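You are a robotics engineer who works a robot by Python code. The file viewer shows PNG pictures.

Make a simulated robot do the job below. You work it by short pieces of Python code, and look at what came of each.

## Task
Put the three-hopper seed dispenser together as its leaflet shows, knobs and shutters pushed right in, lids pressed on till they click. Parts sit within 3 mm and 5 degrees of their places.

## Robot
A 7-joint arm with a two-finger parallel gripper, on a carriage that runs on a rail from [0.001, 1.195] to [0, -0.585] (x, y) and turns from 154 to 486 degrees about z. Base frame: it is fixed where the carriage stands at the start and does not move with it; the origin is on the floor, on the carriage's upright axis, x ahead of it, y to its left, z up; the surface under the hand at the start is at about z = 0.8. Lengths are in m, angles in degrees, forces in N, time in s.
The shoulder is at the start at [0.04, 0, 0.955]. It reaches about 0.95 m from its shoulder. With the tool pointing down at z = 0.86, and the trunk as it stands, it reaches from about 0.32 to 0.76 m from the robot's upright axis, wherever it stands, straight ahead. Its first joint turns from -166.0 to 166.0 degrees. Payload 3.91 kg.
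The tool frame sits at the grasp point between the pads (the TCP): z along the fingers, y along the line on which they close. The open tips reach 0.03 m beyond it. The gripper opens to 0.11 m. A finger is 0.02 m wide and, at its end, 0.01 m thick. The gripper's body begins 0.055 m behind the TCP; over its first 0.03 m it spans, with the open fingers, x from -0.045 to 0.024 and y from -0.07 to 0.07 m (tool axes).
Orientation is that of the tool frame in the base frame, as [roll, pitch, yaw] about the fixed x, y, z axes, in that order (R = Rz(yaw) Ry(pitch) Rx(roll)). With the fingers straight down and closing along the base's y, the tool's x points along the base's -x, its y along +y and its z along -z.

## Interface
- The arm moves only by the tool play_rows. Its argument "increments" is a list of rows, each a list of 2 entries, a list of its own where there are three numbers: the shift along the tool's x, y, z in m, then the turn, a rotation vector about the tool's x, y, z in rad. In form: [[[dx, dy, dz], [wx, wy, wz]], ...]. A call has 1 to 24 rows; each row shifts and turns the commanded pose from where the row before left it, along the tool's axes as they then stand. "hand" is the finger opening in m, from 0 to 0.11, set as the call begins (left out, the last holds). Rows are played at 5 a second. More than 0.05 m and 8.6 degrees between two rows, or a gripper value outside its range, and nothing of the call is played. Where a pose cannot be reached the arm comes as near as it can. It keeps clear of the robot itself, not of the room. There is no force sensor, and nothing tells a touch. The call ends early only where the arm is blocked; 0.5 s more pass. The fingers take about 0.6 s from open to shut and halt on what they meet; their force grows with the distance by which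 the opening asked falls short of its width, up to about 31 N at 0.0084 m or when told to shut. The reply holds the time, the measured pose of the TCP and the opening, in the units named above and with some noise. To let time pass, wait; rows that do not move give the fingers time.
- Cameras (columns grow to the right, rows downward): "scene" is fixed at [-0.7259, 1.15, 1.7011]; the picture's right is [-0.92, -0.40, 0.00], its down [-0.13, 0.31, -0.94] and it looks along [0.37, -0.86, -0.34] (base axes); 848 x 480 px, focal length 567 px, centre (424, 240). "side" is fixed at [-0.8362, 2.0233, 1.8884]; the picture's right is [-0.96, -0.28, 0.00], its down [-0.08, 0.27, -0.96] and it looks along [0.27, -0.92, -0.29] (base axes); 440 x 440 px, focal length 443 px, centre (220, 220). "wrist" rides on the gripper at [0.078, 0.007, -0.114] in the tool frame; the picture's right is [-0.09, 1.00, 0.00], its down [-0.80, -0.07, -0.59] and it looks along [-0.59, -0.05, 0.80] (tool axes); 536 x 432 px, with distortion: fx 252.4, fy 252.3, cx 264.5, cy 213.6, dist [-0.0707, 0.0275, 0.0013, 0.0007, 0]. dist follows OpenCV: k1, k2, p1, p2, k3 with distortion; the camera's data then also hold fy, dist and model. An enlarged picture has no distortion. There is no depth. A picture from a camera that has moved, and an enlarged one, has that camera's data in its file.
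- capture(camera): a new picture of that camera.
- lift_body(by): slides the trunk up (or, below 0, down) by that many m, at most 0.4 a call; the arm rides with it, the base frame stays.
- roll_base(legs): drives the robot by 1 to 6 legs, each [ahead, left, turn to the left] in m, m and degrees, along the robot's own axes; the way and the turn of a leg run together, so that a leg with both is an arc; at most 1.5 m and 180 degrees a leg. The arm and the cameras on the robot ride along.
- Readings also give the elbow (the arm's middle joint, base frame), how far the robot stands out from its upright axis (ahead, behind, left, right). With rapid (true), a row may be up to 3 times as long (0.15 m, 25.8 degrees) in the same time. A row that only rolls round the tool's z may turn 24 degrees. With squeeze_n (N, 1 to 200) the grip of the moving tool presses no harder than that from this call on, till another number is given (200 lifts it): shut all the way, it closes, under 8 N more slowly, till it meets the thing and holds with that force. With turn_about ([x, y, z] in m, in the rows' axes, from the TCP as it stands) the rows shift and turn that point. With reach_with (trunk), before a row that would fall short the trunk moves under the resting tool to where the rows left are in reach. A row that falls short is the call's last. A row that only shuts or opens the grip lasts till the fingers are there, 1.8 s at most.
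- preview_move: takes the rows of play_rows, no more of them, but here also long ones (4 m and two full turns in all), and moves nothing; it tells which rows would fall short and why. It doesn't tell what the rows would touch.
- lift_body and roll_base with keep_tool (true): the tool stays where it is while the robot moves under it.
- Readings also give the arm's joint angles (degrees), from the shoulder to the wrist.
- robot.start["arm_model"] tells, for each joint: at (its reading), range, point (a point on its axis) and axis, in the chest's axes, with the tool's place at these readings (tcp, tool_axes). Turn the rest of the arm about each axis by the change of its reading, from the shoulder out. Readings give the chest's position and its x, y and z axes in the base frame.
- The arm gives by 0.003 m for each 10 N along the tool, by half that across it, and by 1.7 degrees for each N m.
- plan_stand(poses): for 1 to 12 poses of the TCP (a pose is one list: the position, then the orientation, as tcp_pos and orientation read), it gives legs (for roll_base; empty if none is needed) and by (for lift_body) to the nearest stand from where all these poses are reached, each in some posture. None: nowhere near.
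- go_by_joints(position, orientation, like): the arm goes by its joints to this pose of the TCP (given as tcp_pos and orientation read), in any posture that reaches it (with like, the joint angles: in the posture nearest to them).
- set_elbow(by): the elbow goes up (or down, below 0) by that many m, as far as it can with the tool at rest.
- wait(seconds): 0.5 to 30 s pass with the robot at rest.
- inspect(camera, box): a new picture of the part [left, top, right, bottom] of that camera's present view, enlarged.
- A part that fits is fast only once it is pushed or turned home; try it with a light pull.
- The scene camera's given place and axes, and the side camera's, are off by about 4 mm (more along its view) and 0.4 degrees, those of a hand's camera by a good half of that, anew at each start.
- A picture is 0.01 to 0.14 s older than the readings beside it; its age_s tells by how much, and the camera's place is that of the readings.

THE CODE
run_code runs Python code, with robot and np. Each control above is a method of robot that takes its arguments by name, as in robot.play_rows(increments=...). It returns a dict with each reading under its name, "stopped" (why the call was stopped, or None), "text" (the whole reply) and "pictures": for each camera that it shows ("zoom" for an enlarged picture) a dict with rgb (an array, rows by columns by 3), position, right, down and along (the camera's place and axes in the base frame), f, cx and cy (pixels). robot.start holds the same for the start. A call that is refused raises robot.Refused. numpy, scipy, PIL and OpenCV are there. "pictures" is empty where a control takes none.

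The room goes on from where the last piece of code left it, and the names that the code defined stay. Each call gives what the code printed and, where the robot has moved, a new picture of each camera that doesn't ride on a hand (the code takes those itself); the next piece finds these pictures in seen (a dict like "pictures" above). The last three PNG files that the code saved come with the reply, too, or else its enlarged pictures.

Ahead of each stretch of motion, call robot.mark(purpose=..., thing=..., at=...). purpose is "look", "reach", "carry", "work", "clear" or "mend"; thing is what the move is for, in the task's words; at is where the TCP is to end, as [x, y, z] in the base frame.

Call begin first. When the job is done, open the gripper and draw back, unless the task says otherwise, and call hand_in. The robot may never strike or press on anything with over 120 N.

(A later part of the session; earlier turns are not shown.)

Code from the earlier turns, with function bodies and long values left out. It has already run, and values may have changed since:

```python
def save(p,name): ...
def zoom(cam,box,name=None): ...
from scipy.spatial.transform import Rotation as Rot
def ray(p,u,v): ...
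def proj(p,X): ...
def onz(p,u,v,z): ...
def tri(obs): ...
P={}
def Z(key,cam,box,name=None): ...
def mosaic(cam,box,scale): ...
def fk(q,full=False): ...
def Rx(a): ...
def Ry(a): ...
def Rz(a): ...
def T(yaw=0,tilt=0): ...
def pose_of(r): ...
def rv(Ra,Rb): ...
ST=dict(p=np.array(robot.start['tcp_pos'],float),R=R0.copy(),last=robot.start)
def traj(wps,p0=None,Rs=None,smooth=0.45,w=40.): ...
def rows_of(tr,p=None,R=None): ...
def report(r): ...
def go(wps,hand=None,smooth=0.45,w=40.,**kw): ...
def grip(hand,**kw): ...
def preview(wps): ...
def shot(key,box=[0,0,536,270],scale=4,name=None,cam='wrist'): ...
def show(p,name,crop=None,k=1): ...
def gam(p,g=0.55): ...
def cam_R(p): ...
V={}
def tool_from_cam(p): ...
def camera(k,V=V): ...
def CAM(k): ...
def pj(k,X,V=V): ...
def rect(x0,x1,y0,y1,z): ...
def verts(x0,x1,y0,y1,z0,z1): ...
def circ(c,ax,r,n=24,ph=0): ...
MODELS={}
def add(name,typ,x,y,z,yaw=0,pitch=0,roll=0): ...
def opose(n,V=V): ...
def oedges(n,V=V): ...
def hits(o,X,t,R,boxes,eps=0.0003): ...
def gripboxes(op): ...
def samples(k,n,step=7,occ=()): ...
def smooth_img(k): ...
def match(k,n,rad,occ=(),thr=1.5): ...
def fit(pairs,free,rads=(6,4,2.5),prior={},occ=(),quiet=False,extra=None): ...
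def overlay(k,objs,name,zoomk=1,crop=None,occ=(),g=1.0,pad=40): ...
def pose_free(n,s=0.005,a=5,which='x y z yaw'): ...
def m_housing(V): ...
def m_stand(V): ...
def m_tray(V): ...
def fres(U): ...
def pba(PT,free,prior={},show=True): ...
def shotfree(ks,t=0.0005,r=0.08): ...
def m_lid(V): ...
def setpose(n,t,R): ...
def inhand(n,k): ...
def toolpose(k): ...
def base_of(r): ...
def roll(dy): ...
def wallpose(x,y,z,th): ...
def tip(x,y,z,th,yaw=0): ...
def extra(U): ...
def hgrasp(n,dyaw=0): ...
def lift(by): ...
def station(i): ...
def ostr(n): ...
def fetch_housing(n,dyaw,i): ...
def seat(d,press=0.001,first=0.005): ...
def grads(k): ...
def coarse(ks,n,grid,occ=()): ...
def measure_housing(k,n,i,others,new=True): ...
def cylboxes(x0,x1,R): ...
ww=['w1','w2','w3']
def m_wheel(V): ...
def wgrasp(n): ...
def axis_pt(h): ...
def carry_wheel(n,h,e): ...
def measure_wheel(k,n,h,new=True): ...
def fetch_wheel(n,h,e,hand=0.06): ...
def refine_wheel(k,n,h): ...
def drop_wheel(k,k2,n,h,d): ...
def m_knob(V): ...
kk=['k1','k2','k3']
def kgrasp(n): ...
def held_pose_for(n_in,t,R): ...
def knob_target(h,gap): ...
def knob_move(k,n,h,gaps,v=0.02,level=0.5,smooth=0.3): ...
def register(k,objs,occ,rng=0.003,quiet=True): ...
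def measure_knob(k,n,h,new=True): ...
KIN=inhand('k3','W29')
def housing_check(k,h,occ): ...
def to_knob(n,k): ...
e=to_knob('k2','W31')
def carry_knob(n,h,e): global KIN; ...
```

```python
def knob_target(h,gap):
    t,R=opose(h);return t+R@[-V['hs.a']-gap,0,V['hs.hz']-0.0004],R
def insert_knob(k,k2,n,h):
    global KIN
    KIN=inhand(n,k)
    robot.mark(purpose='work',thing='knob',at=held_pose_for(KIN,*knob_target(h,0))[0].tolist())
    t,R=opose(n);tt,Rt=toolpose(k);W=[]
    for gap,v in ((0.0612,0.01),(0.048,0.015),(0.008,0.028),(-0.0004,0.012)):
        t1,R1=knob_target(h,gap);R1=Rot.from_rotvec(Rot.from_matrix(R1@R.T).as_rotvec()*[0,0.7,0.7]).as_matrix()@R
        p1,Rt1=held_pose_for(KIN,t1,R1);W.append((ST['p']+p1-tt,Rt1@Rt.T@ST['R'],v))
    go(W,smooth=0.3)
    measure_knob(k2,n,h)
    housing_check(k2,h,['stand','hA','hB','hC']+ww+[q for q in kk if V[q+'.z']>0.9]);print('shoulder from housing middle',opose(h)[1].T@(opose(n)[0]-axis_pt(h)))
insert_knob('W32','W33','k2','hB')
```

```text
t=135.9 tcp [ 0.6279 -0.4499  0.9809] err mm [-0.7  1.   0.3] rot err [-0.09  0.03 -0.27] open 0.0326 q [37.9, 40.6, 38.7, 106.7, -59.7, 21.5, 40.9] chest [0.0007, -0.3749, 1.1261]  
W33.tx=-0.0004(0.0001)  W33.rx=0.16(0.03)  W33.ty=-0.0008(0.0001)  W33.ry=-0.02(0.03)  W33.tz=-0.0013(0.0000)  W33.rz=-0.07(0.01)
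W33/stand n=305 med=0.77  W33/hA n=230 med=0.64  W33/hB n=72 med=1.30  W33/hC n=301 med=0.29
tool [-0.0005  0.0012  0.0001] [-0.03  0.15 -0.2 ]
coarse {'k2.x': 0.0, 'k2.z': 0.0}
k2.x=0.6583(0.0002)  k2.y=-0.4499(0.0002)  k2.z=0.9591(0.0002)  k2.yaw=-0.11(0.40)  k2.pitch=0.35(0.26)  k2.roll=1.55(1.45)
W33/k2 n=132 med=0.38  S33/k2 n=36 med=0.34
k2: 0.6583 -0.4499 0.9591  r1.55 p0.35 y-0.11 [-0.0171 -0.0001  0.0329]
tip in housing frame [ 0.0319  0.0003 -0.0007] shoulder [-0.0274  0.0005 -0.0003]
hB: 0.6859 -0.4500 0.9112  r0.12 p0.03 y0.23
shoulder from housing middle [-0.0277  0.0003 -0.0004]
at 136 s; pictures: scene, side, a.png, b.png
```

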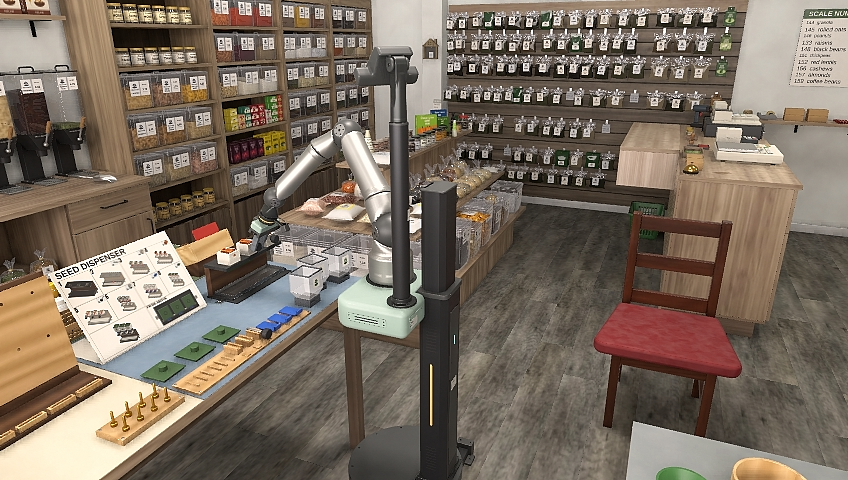

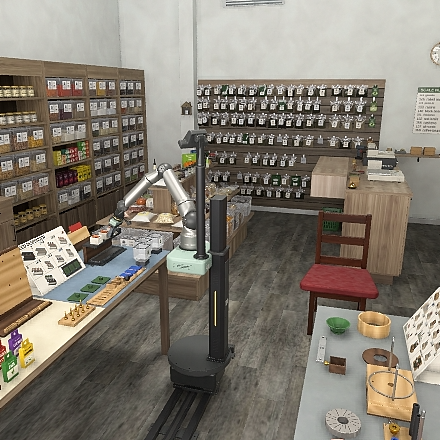

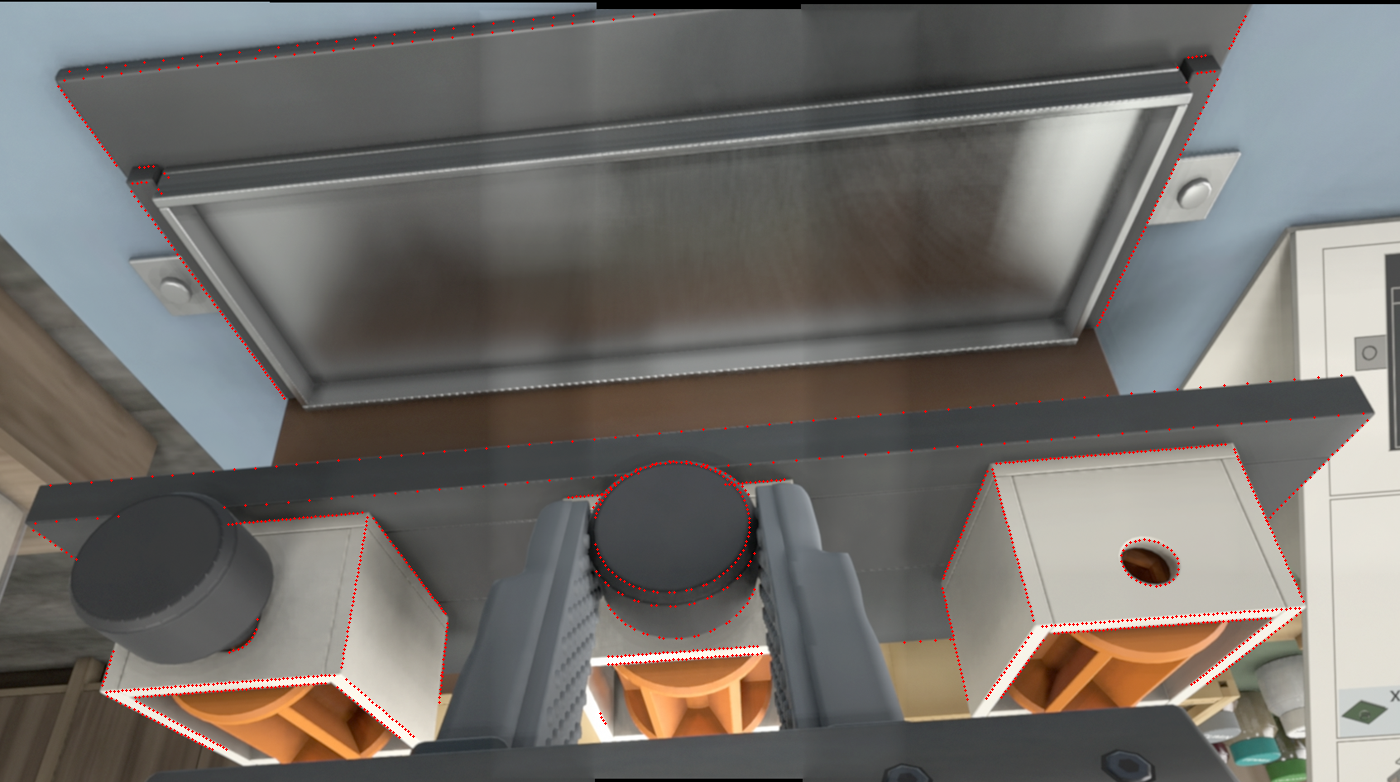

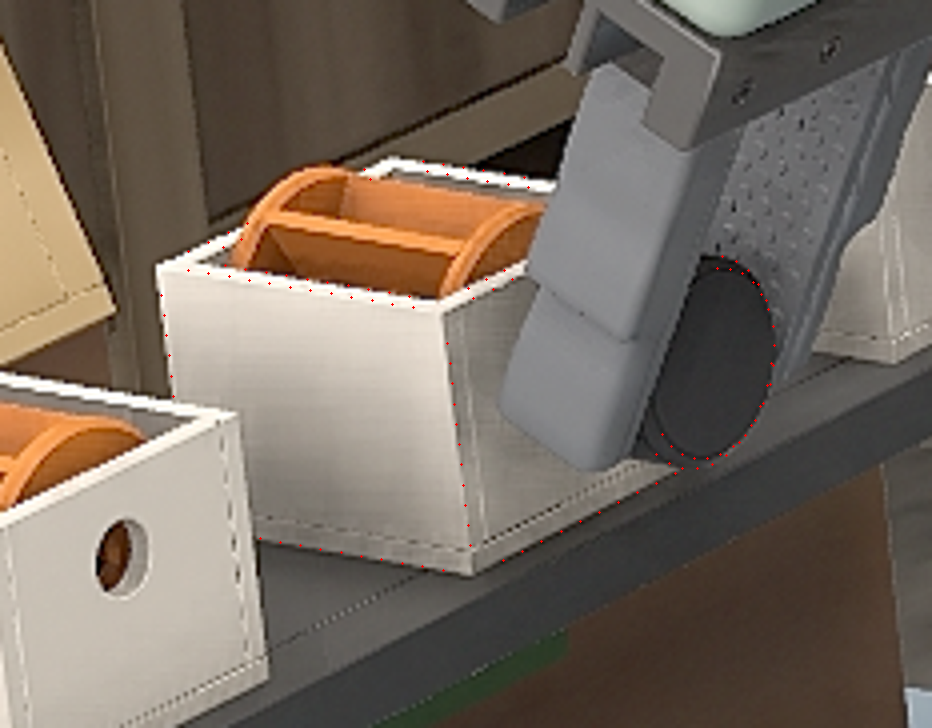

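```python
V['hB.pitch']=V['hB.roll']=0
g,Rg=kgrasp('k1');p0=ST['p'].copy();z=ST['R'][:,2];mid=g+(p0-g)*0.35;mid[2]=1.0
preview([(p0-0.055*z,ST['R']),(mid,Rg),(g+[-0.005,-0.01,0.07],Rg),(g,Rg),(g+[0,0,0.03],Rg),((0.44,-0.21,1.0),Rg),((0.563,-0.347,0.98),Rg),((0.63,-0.347,0.98),Rg)])
```

```text
every row is in reach
at 136 s; pictures: scene, side
```

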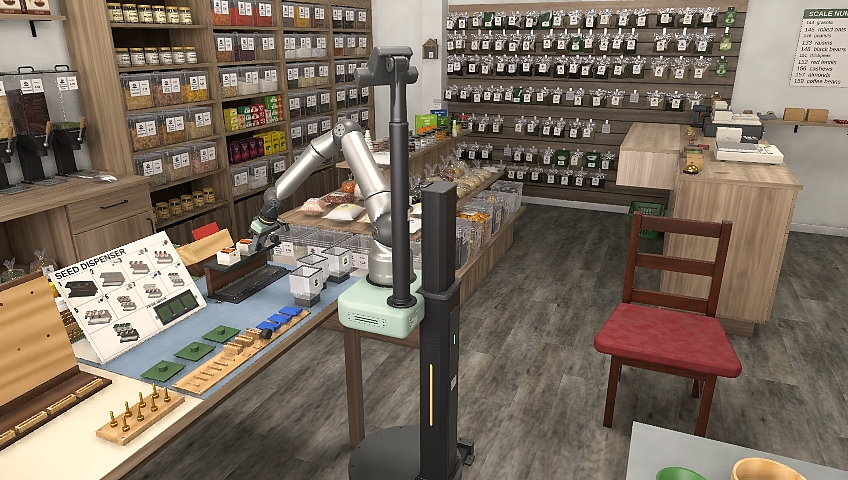

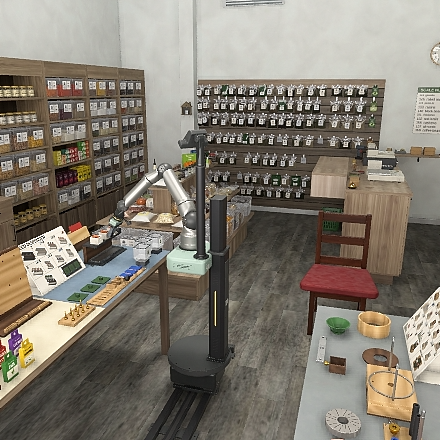

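```python
e=to_knob('k1','W34')
```

```text
t=136.5 tcp [ 0.6303 -0.4483  0.9805] err mm [ 1.7  2.6 -0.1] rot err [-0.09  0.03 -0.27] open 0.0416 q [37.9, 40.7, 38.8, 106.5, -59.6, 21.7, 40.8] chest [0.0008, -0.3749, 1.1261]  
t=140.4 tcp [ 0.3282 -0.1072  0.8801] err mm [-0.6  2.7  0.5] rot err [-0.   0.3  0.1] open 0.0416 q [-22.1, 41.5, 34.8, 138.1, -109.1, 44.6, 152.7] chest [0.0009, -0.3749, 1.1264]  
W34.tx=-0.0009(0.0002)  W34.rx=0.11(0.06)  W34.ty=-0.0009(0.0002)  W34.ry=0.01(0.06)  W34.tz=-0.0005(0.0004)  W34.rz=0.00(0.04)
W34/k1 n=126 med=0.63  W34/l1 n=27 med=0.94  W34/l2 n=66 med=0.30  W34/l3 n=40 med=0.48
tool [-0.0015  0.0011  0.0009] [ 0.05  0.43 -0.05]
at 140 s; pictures: scene, side, c.png
```

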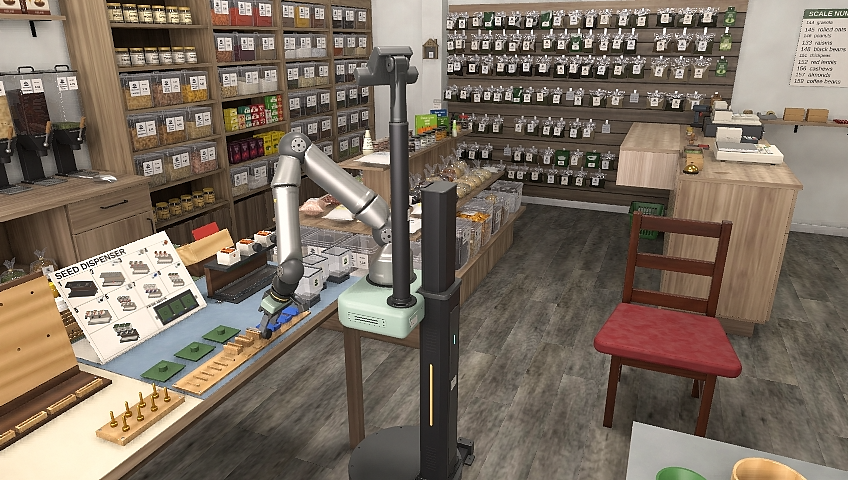

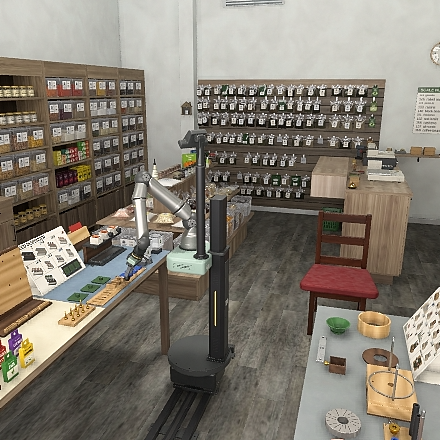

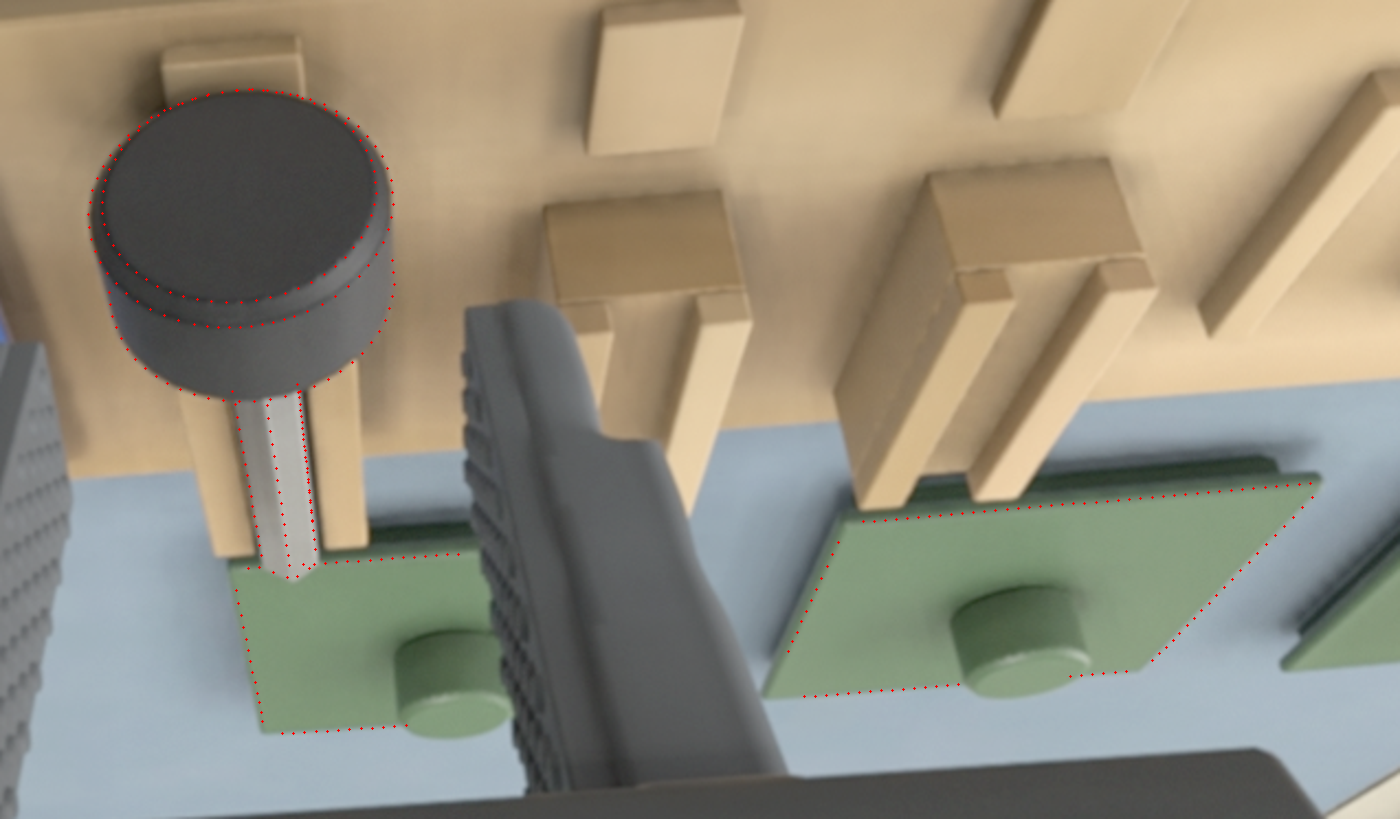

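```python
carry_knob('k1','hC',e)
measure_knob('W35','k1','hC')
```

```text
t=141.7 tcp [ 0.3368 -0.1093  0.8476] err mm [-0.1  1.7 -0.1] rot err [-0.   0.2  0.1] open 0.0416 q [-22.2, 47.7, 32.7, 136.2, -115.5, 46.8, 156.3] chest [0.0009, -0.375, 1.1264]  
t=142.3 tcp [ 0.3369 -0.1094  0.8476] err mm [-0.   1.6 -0.1] rot err [0.09 0.2  0.15] open 0.0326 q [-22.1, 47.7, 32.7, 136.2, -115.5, 46.8, 156.3] chest [0.0009, -0.3749, 1.1264]  
t=145.6 tcp [ 0.5655 -0.3465  0.9827] err mm [1.5 1.  1.3] rot err [-0.09  0.17  0.12] open 0.0326 q [18.5, 29.4, 26.4, 120.4, -70.9, 14.3, 68.7] chest [0.001, -0.3751, 1.1264]  
W35.tx=0.0001(0.0002)  W35.rx=0.02(0.05)  W35.ty=-0.0006(0.0003)  W35.ry=0.02(0.04)  W35.tz=-0.0000(0.0002)  W35.rz=0.08(0.02)
W35/stand n=320 med=0.84  W35/hA n=73 med=0.61  W35/hB n=23 med=0.35  W35/hC n=28 med=0.18
tool [0.0002 0.0006 0.0008] [-0.04  0.14  0.  ]
coarse {'k1.x': 0.0, 'k1.z': 0.001}
k1.x=0.5942(0.0002)  k1.y=-0.3470(0.0001)  k1.z=0.9627(0.0001)  k1.yaw=-0.10(0.13)  k1.pitch=-0.23(0.18)  k1.roll=0.74(1.15)
W35/k1 n=173 med=0.44  S35/k1 n=70 med=0.48
k1: 0.5942 -0.3470 0.9627  r0.74 p-0.23 y-0.10 [-0.0177 -0.0001  0.0311]
tip in housing frame [-0.0324 -0.0003  0.0035] shoulder [-0.0916 -0.      0.0033]
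at 146 s; pictures: scene, side, a.png, b.png
```

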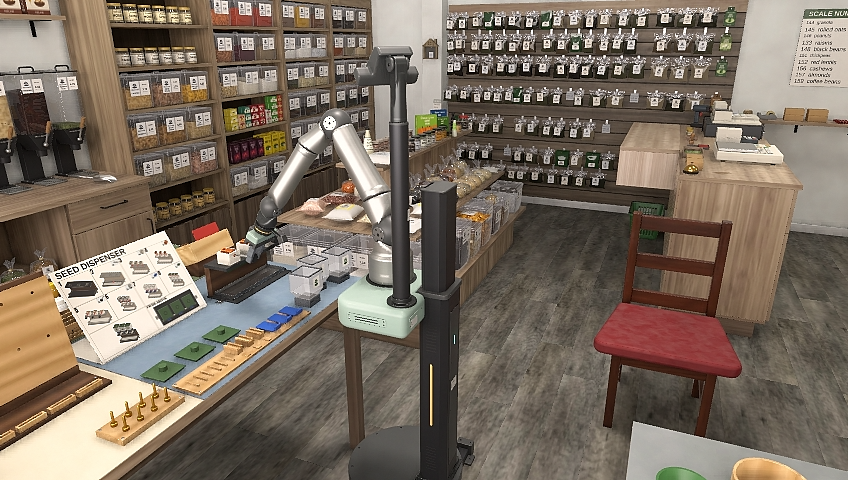

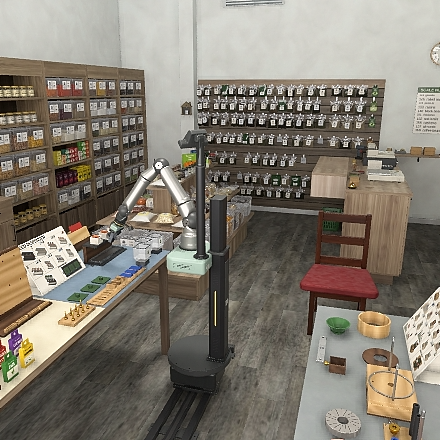

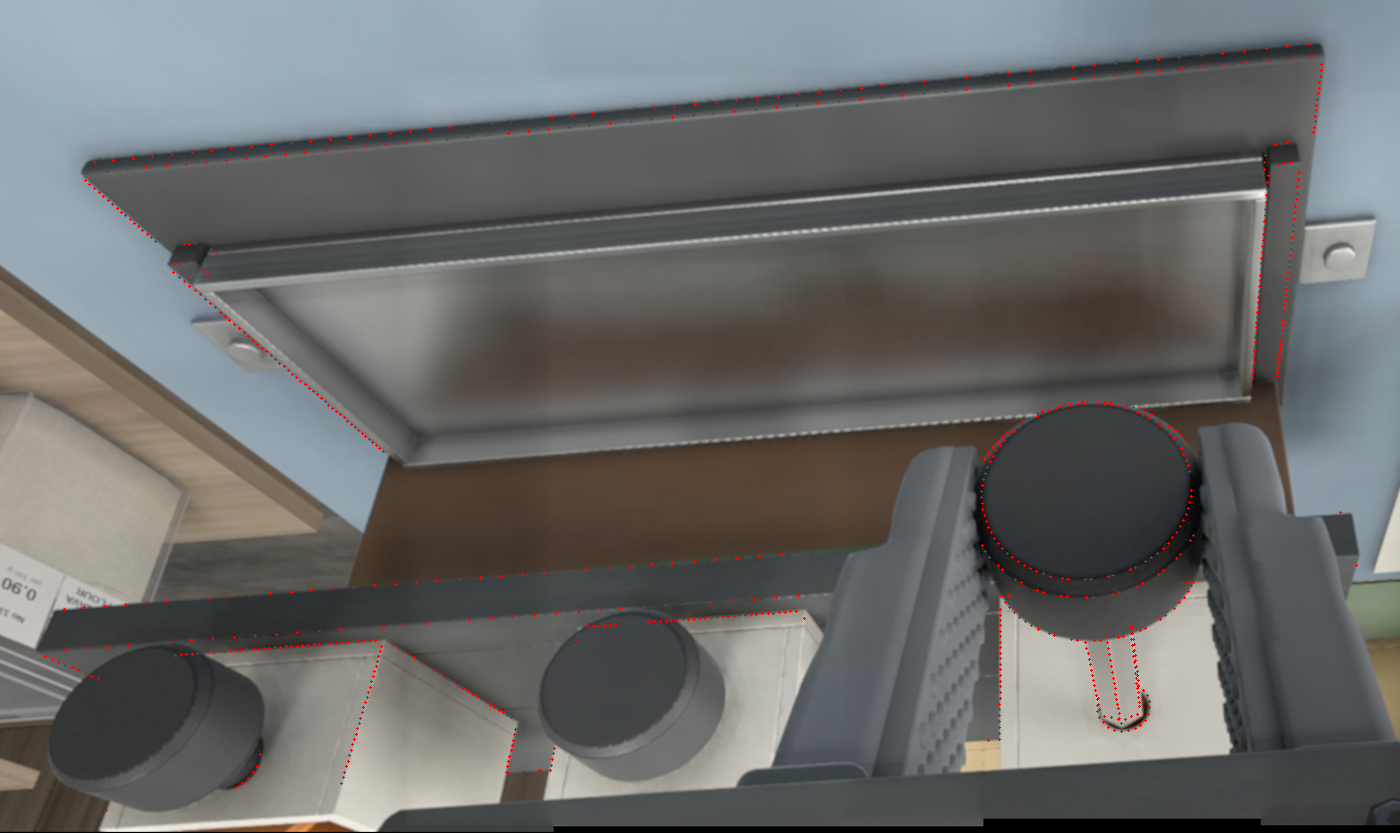

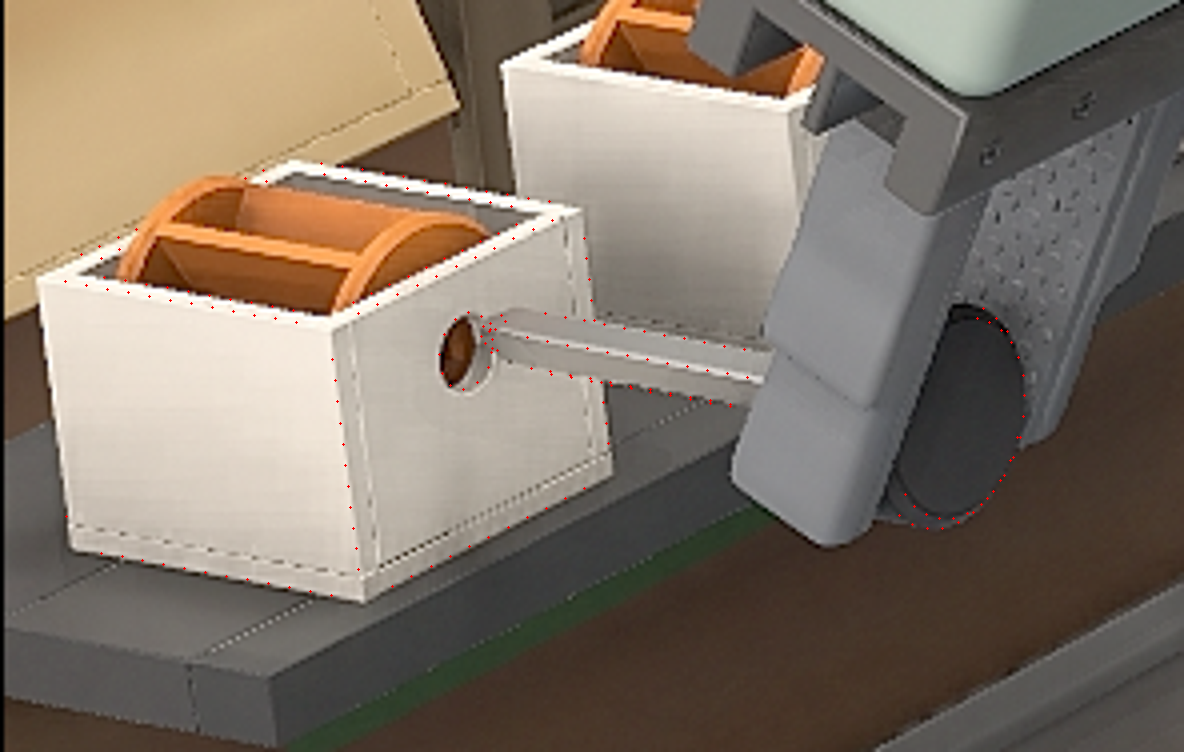

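```python
insert_knob('W35','W36','k1','hC')
shot('S36h',[275,235,365,320],6,'c.png',cam='scene')
```

```text
t=149.6 tcp [ 0.6291 -0.3458  0.9783] err mm [0.9 1.6 0.5] rot err [-0.18  0.02 -0.09] open 0.0326 q [22.2, 38.6, 33.0, 108.0, -65.9, 21.8, 58.9] chest [0.0004, -0.3757, 1.1265]  
W36.tx=-0.0002(0.0001)  W36.rx=-0.04(0.03)  W36.ty=-0.0019(0.0001)  W36.ry=0.07(0.03)  W36.tz=-0.0015(0.0001)  W36.rz=0.02(0.01)
W36/stand n=310 med=0.52  W36/hA n=144 med=0.71  W36/hB n=218 med=0.63  W36/hC n=59 med=0.56
tool [-0.0001  0.0014  0.    ] [-0.03 -0.02 -0.18]
coarse {'k1.x': 0.0, 'k1.z': 0.0}
k1.x=0.6581(0.0002)  k1.y=-0.3460(0.0002)  k1.z=0.9580(0.0002)  k1.yaw=-0.08(0.38)  k1.pitch=0.16(0.26)  k1.roll=1.03(1.40)
W36/k1 n=137 med=0.42  S36/k1 n=34 med=0.69
k1: 0.6581 -0.3460 0.9580  r1.03 p0.16 y-0.08 [-0.0176 -0.0001  0.0313]
tip in housing frame [ 0.0315  0.0006 -0.0016] shoulder [-0.0277  0.0008 -0.0014]
hC: 0.6859 -0.3462 0.9109  r-0.01 p0.25 y0.31
shoulder from housing middle [-0.0279  0.0003 -0.0013]
at 150 s; pictures: scene, side, a.png, b.png, c.png
```

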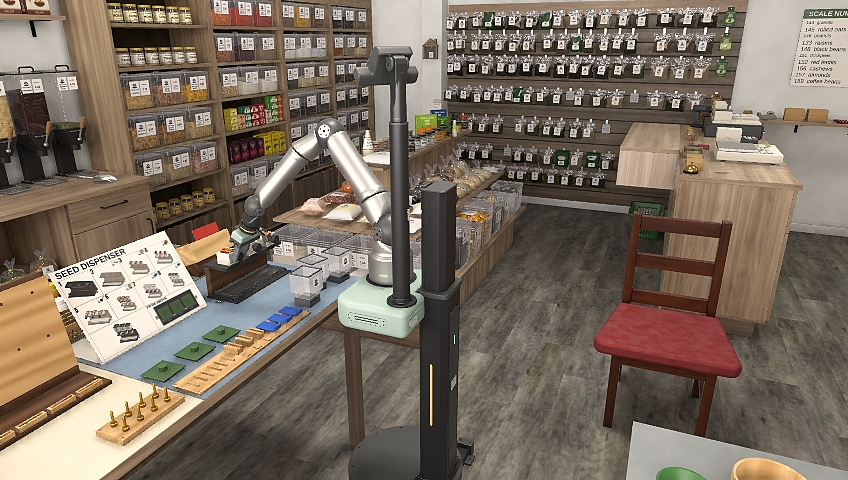

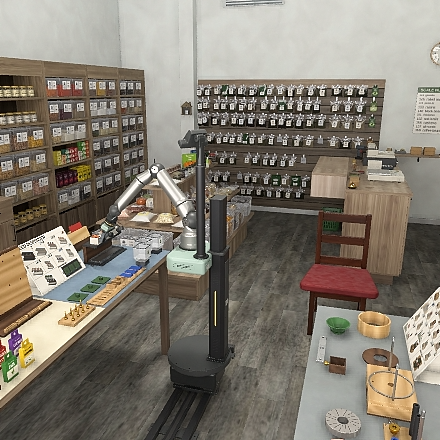

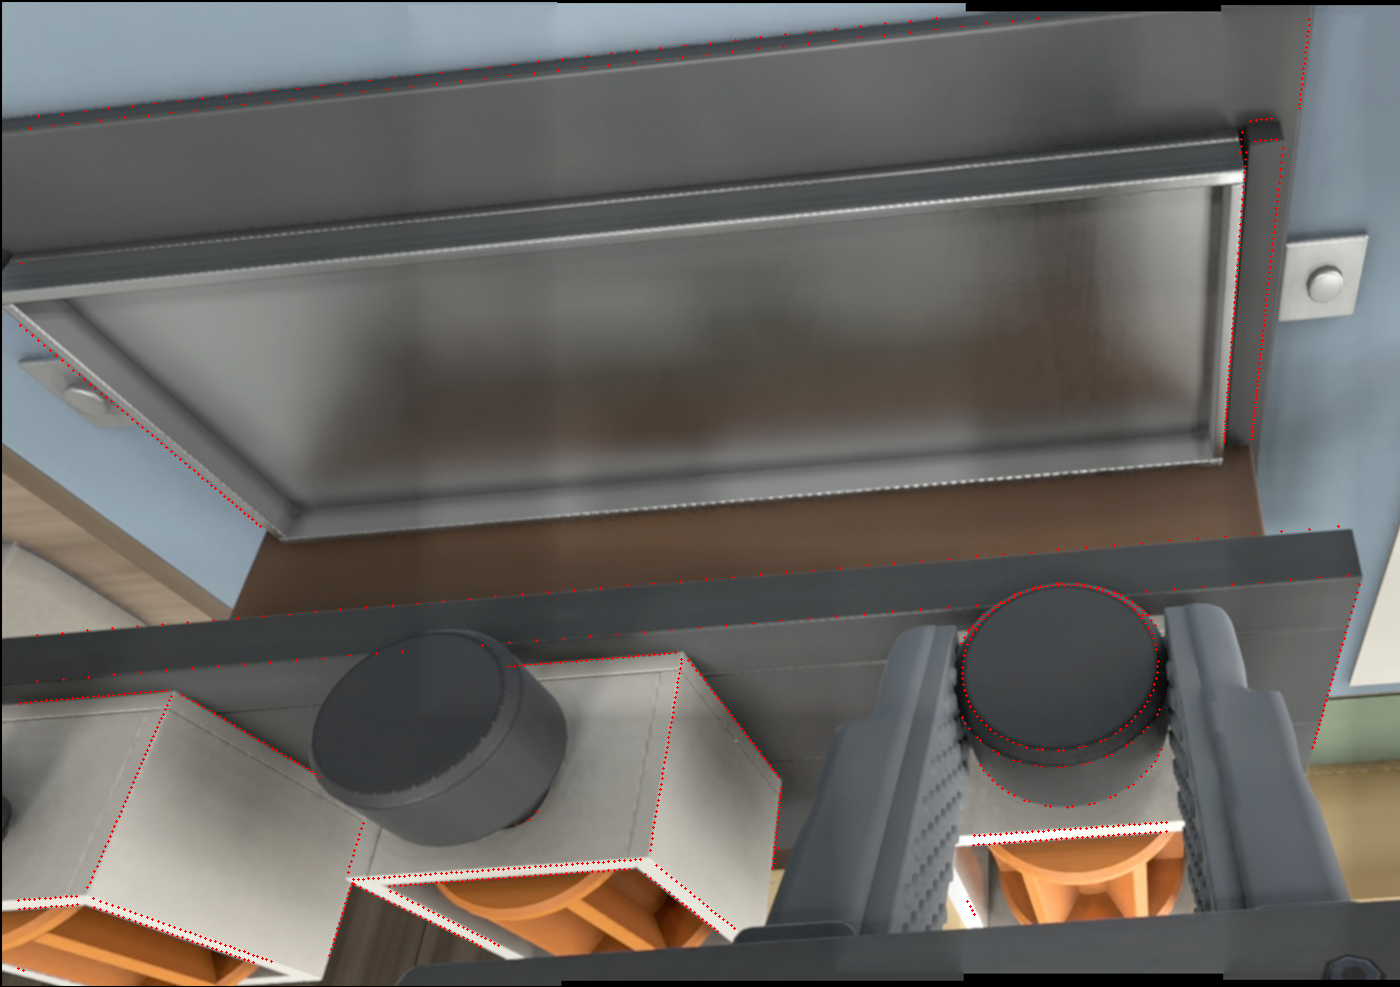

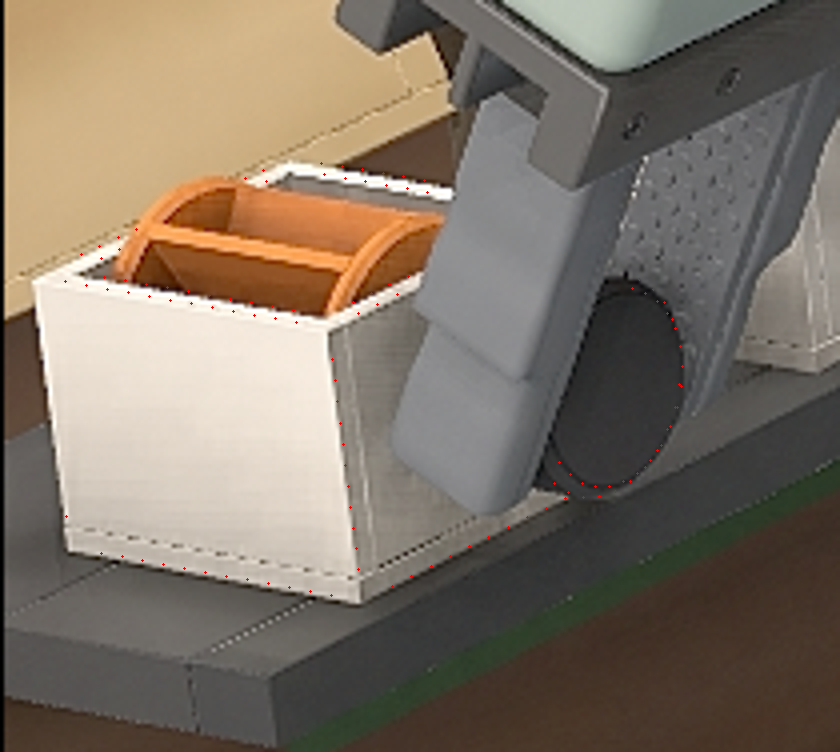

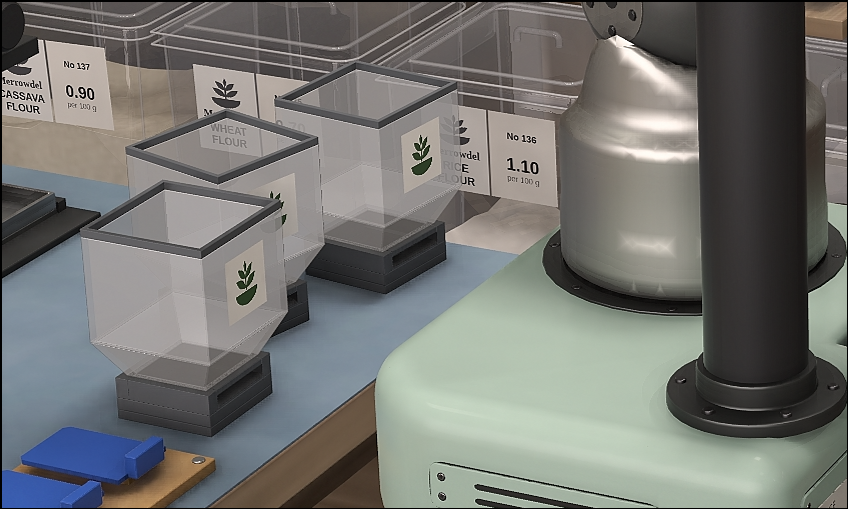

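```python
V['hC.pitch']=V['hC.roll']=0;V['hC.z']=0.9111
show(gam(P['S36h'],0.65),'a.png',crop=(60,170,470,450),k=3.3)
show(gam(P['W1'],0.65),'b.png',crop=(0,0,760,650),k=1.8)
show(gam(P['W0'],0.65),'c.png',crop=(140,300,1020,740),k=1.7)
```

```text
at 150 s; pictures: a.png, b.png, c.png
```

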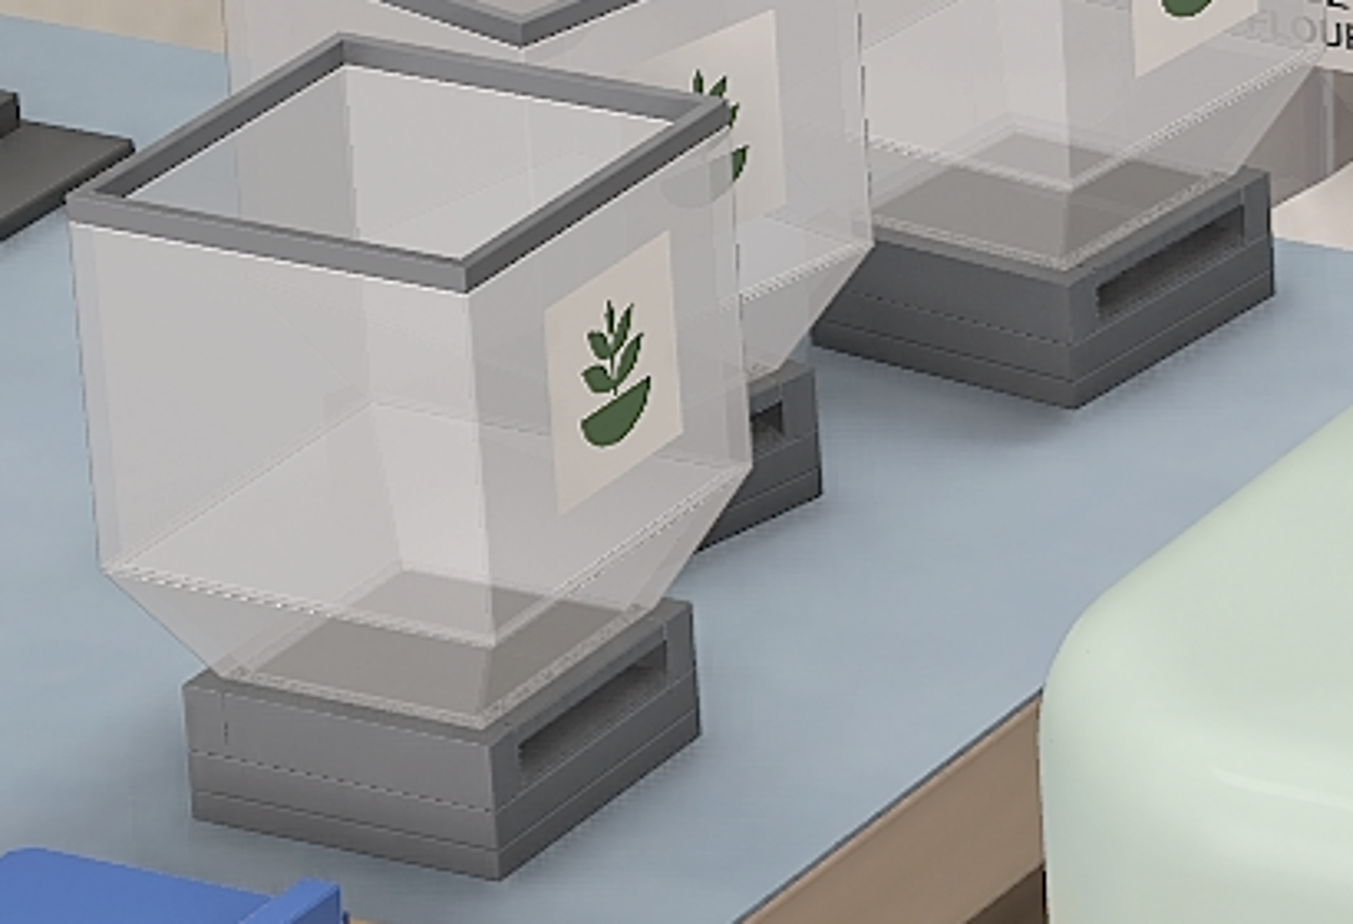

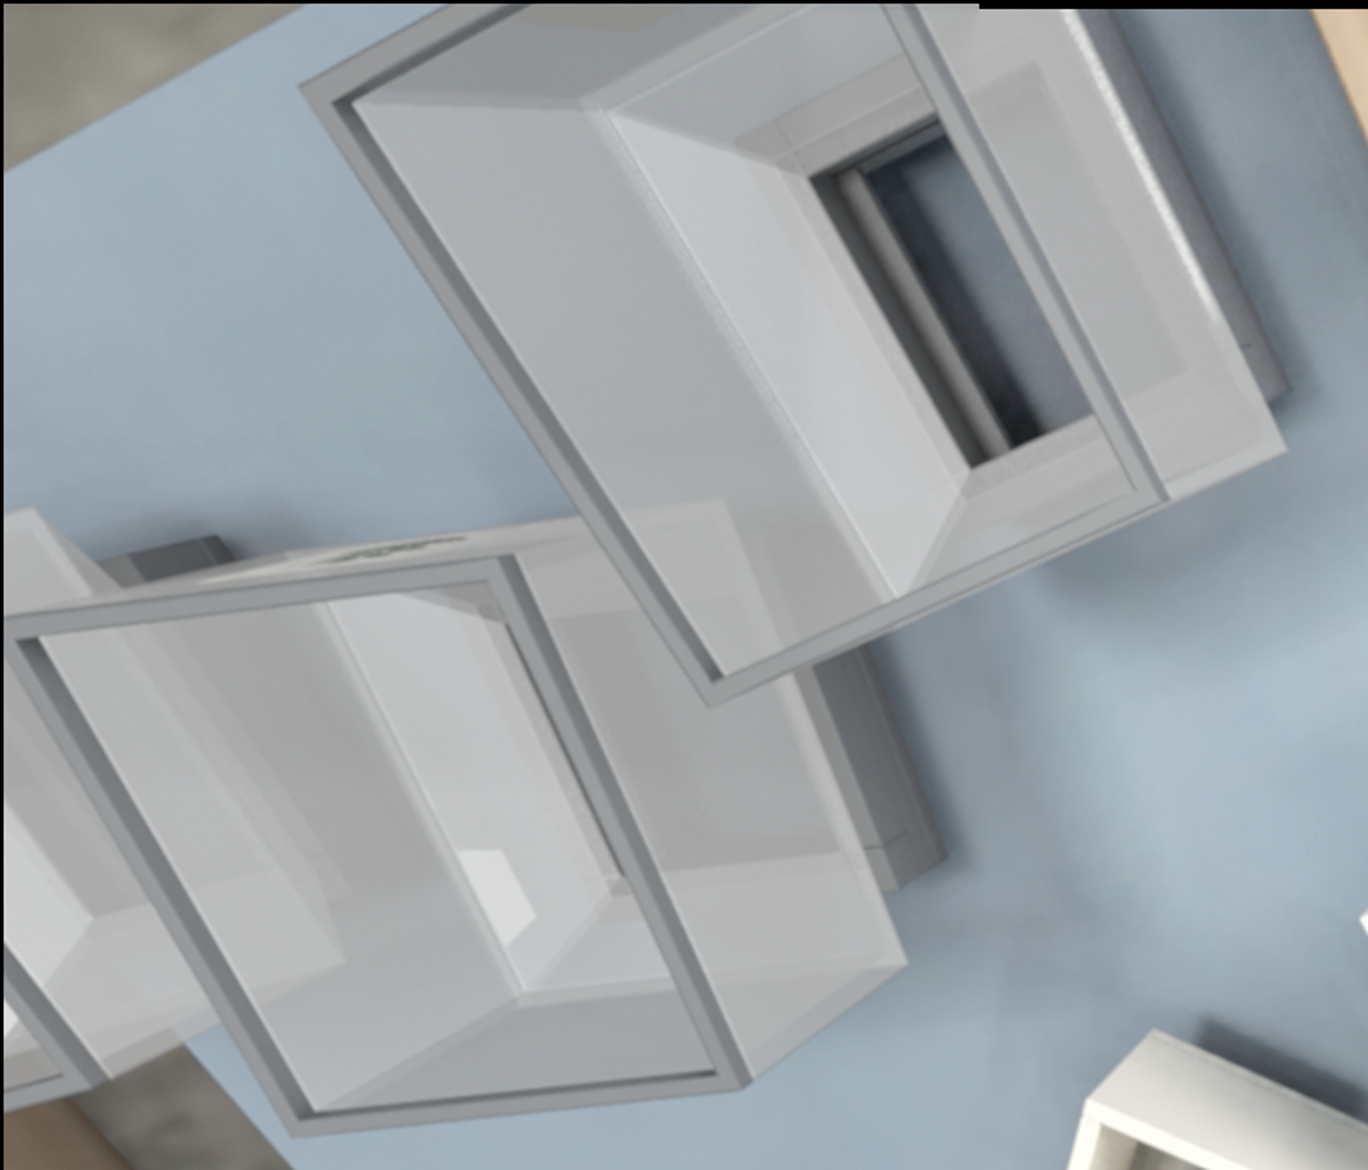

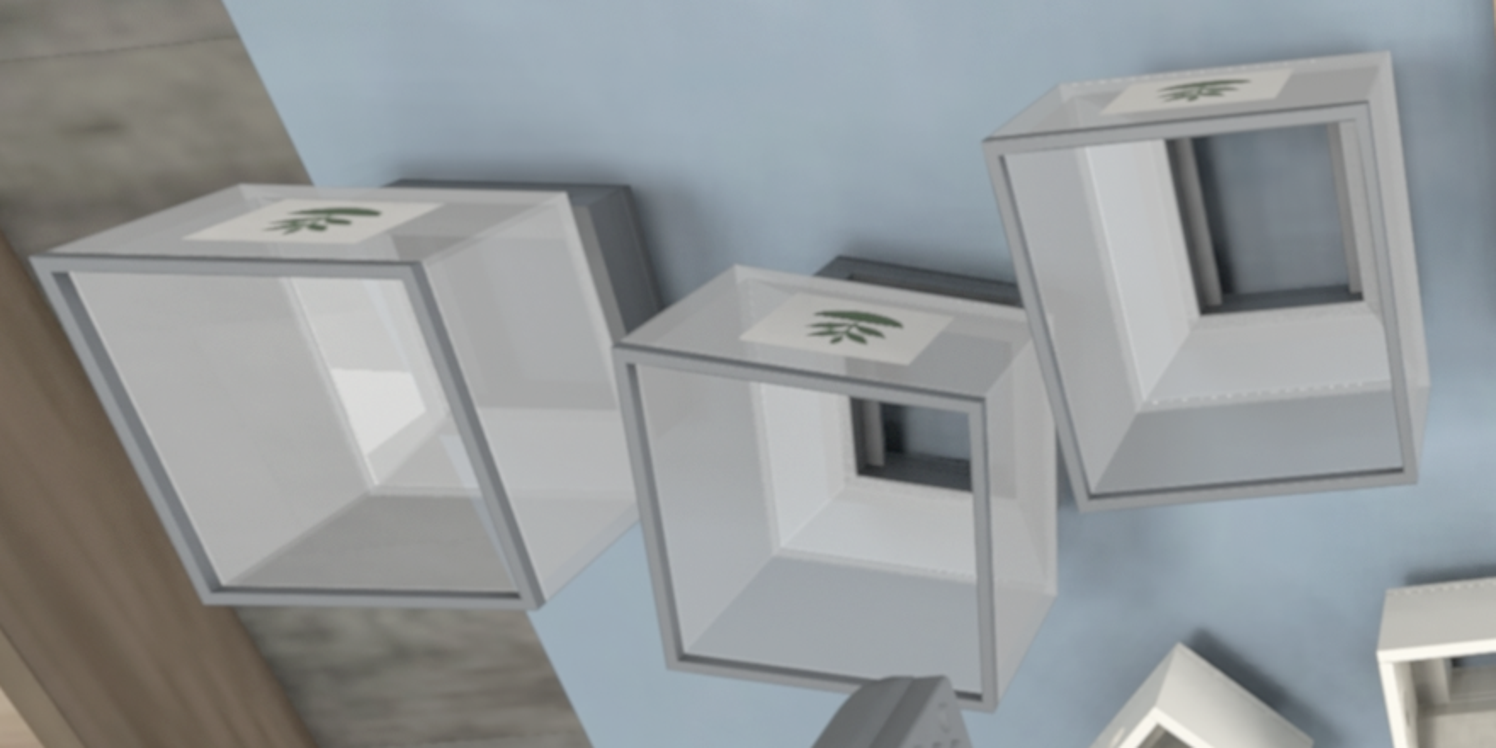

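```python
V.update({'hp.a':0.0422,'hp.ai':0.039,'hp.h':0.1225,'hp.hr':0.1165,'hp.zb':0.051,'hp.b':0.0335,'hp.c':0.0335,'hp.zc':0.0275,'hp.sw':0.026,'hp.s0':0.0165,'hp.s1':0.0245,'hp.ab':0.042})
def m_hopper(V):
    a,ai,h,hr,zb,b,c,zc,sw,s0,s1,ab=[V['hp.'+k] for k in 'a ai h hr zb b c zc sw s0 s1 ab'.split()]
    E=rect(-a,a,-a,a,h)+rect(-ai,ai,-ai,ai,h)+rect(-a,a,-a,a,hr)+rect(-ai,ai,-ai,ai,hr)+rect(-ab,ab,-ab,ab,zb)+verts(-ab,ab,-ab,ab,zb,hr)
    E+=rect(-b,b,-c,c,0)+verts(-b,b,-c,c,0,zc)+rect(-b,b,-c,c,zc)
    q=[(-b,-sw,s0),(-b,sw,s0),(-b,sw,s1),(-b,-sw,s1)];E+=[(q[i],q[(i+1)%4]) for i in range(4)]
    B=[(ai,a,-a,a,zb,h),(-a,-ai,-a,a,zb,h),(-a,a,ai,a,zb,h),(-a,a,-a,-ai,zb,h),(-b,b,-c,c,0,zc),(-ab,ab,-ab,ab,zb,zb+0.02),(-0.034,0.034,-0.034,0.034,0.04,zb+0.001),(-0.027,0.027,-0.027,0.027,zc-0.001,0.041)]
    return E,B
MODELS['hopper']=m_hopper
W0=CAM('W0');hh=['H1','H2','H3']
for n,c in zip(hh,([(719,382),(945,361),(973,583),(775,601)],[(502,503),(722,533),(727,717),(533,693)],[(160,451),(388,455),(457,658),(259,654)])):
    X=np.array([onz(W0,*uv,0.9233) for uv in c]);dv=X[2]+X[3]-X[0]-X[1];add(n,'hopper',*X.mean(0)[:2],0.8008,np.degrees(np.arctan2(dv[1],dv[0])));print(ostr(n))
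P['S36h']['cam']='scene'
f={a:0.0015 for a in V if a[:3]=='hp.'}
for n in hh:f.update(pose_free(n,0.002,1,'x y yaw'))
prs=[(k,n) for k in('W0','W1','S36h') for n in hh]+[('W5','H1')]
P['W5']['mask']=[(600,0,1200,800)]
fit(prs,f,rads=(5,3,2),occ=hh)
overlay('S36h',hh,'a.png',zoomk=None,occ=hh,g=0.7);overlay('W0',hh,'b.png',zoomk=None,occ=hh,g=0.7)
```

```text
H1: 0.3897 -0.3956 0.8008  r0.00 p0.00 y-0.40
H2: 0.4332 -0.5036 0.8008  r0.00 p0.00 y-14.68
H3: 0.3986 -0.6179 0.8008  r0.00 p0.00 y-7.63
hp.a=0.0421(0.0000)  hp.ai=0.0389(0.0000)  hp.h=0.1231(0.0001)  hp.hr=0.1186(0.0001)  hp.zb=0.0506(0.0001)  hp.b=0.0333(0.0001)  hp.c=0.0334(0.0001)  hp.zc=0.0256(0.0002)  hp.sw=0.0246(0.0005)  hp.s0=0.0163(0.0006)  hp.s1=0.0254(0.0003)  hp.ab=0.0420(0.0000)  H1.x=0.3900(0.0000)  H1.y=-0.3958(0.0000)  H1.yaw=0.01(0.04)  H2.x=0.4340(0.0000)  H2.y=-0.5047(0.0000)  H2.yaw=-14.02(0.05)  H3.x=0.3989(0.0000)  H3.y=-0.6186(0.0001)  H3.yaw=-6.37(0.07)
W0/H1 n=396 med=0.28  W0/H2 n=353 med=0.23  W0/H3 n=438 med=0.18  W1/H1 n=587 med=0.25  W1/H2 n=570 med=0.22  W1/H3 n=60 med=0.14  S36h/H1 n=274 med=0.26  S36h/H2 n=176 med=0.17  S36h/H3 n=221 med=0.27  W5/H1 n=104 med=0.59
at 150 s; pictures: a.png, b.png
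```

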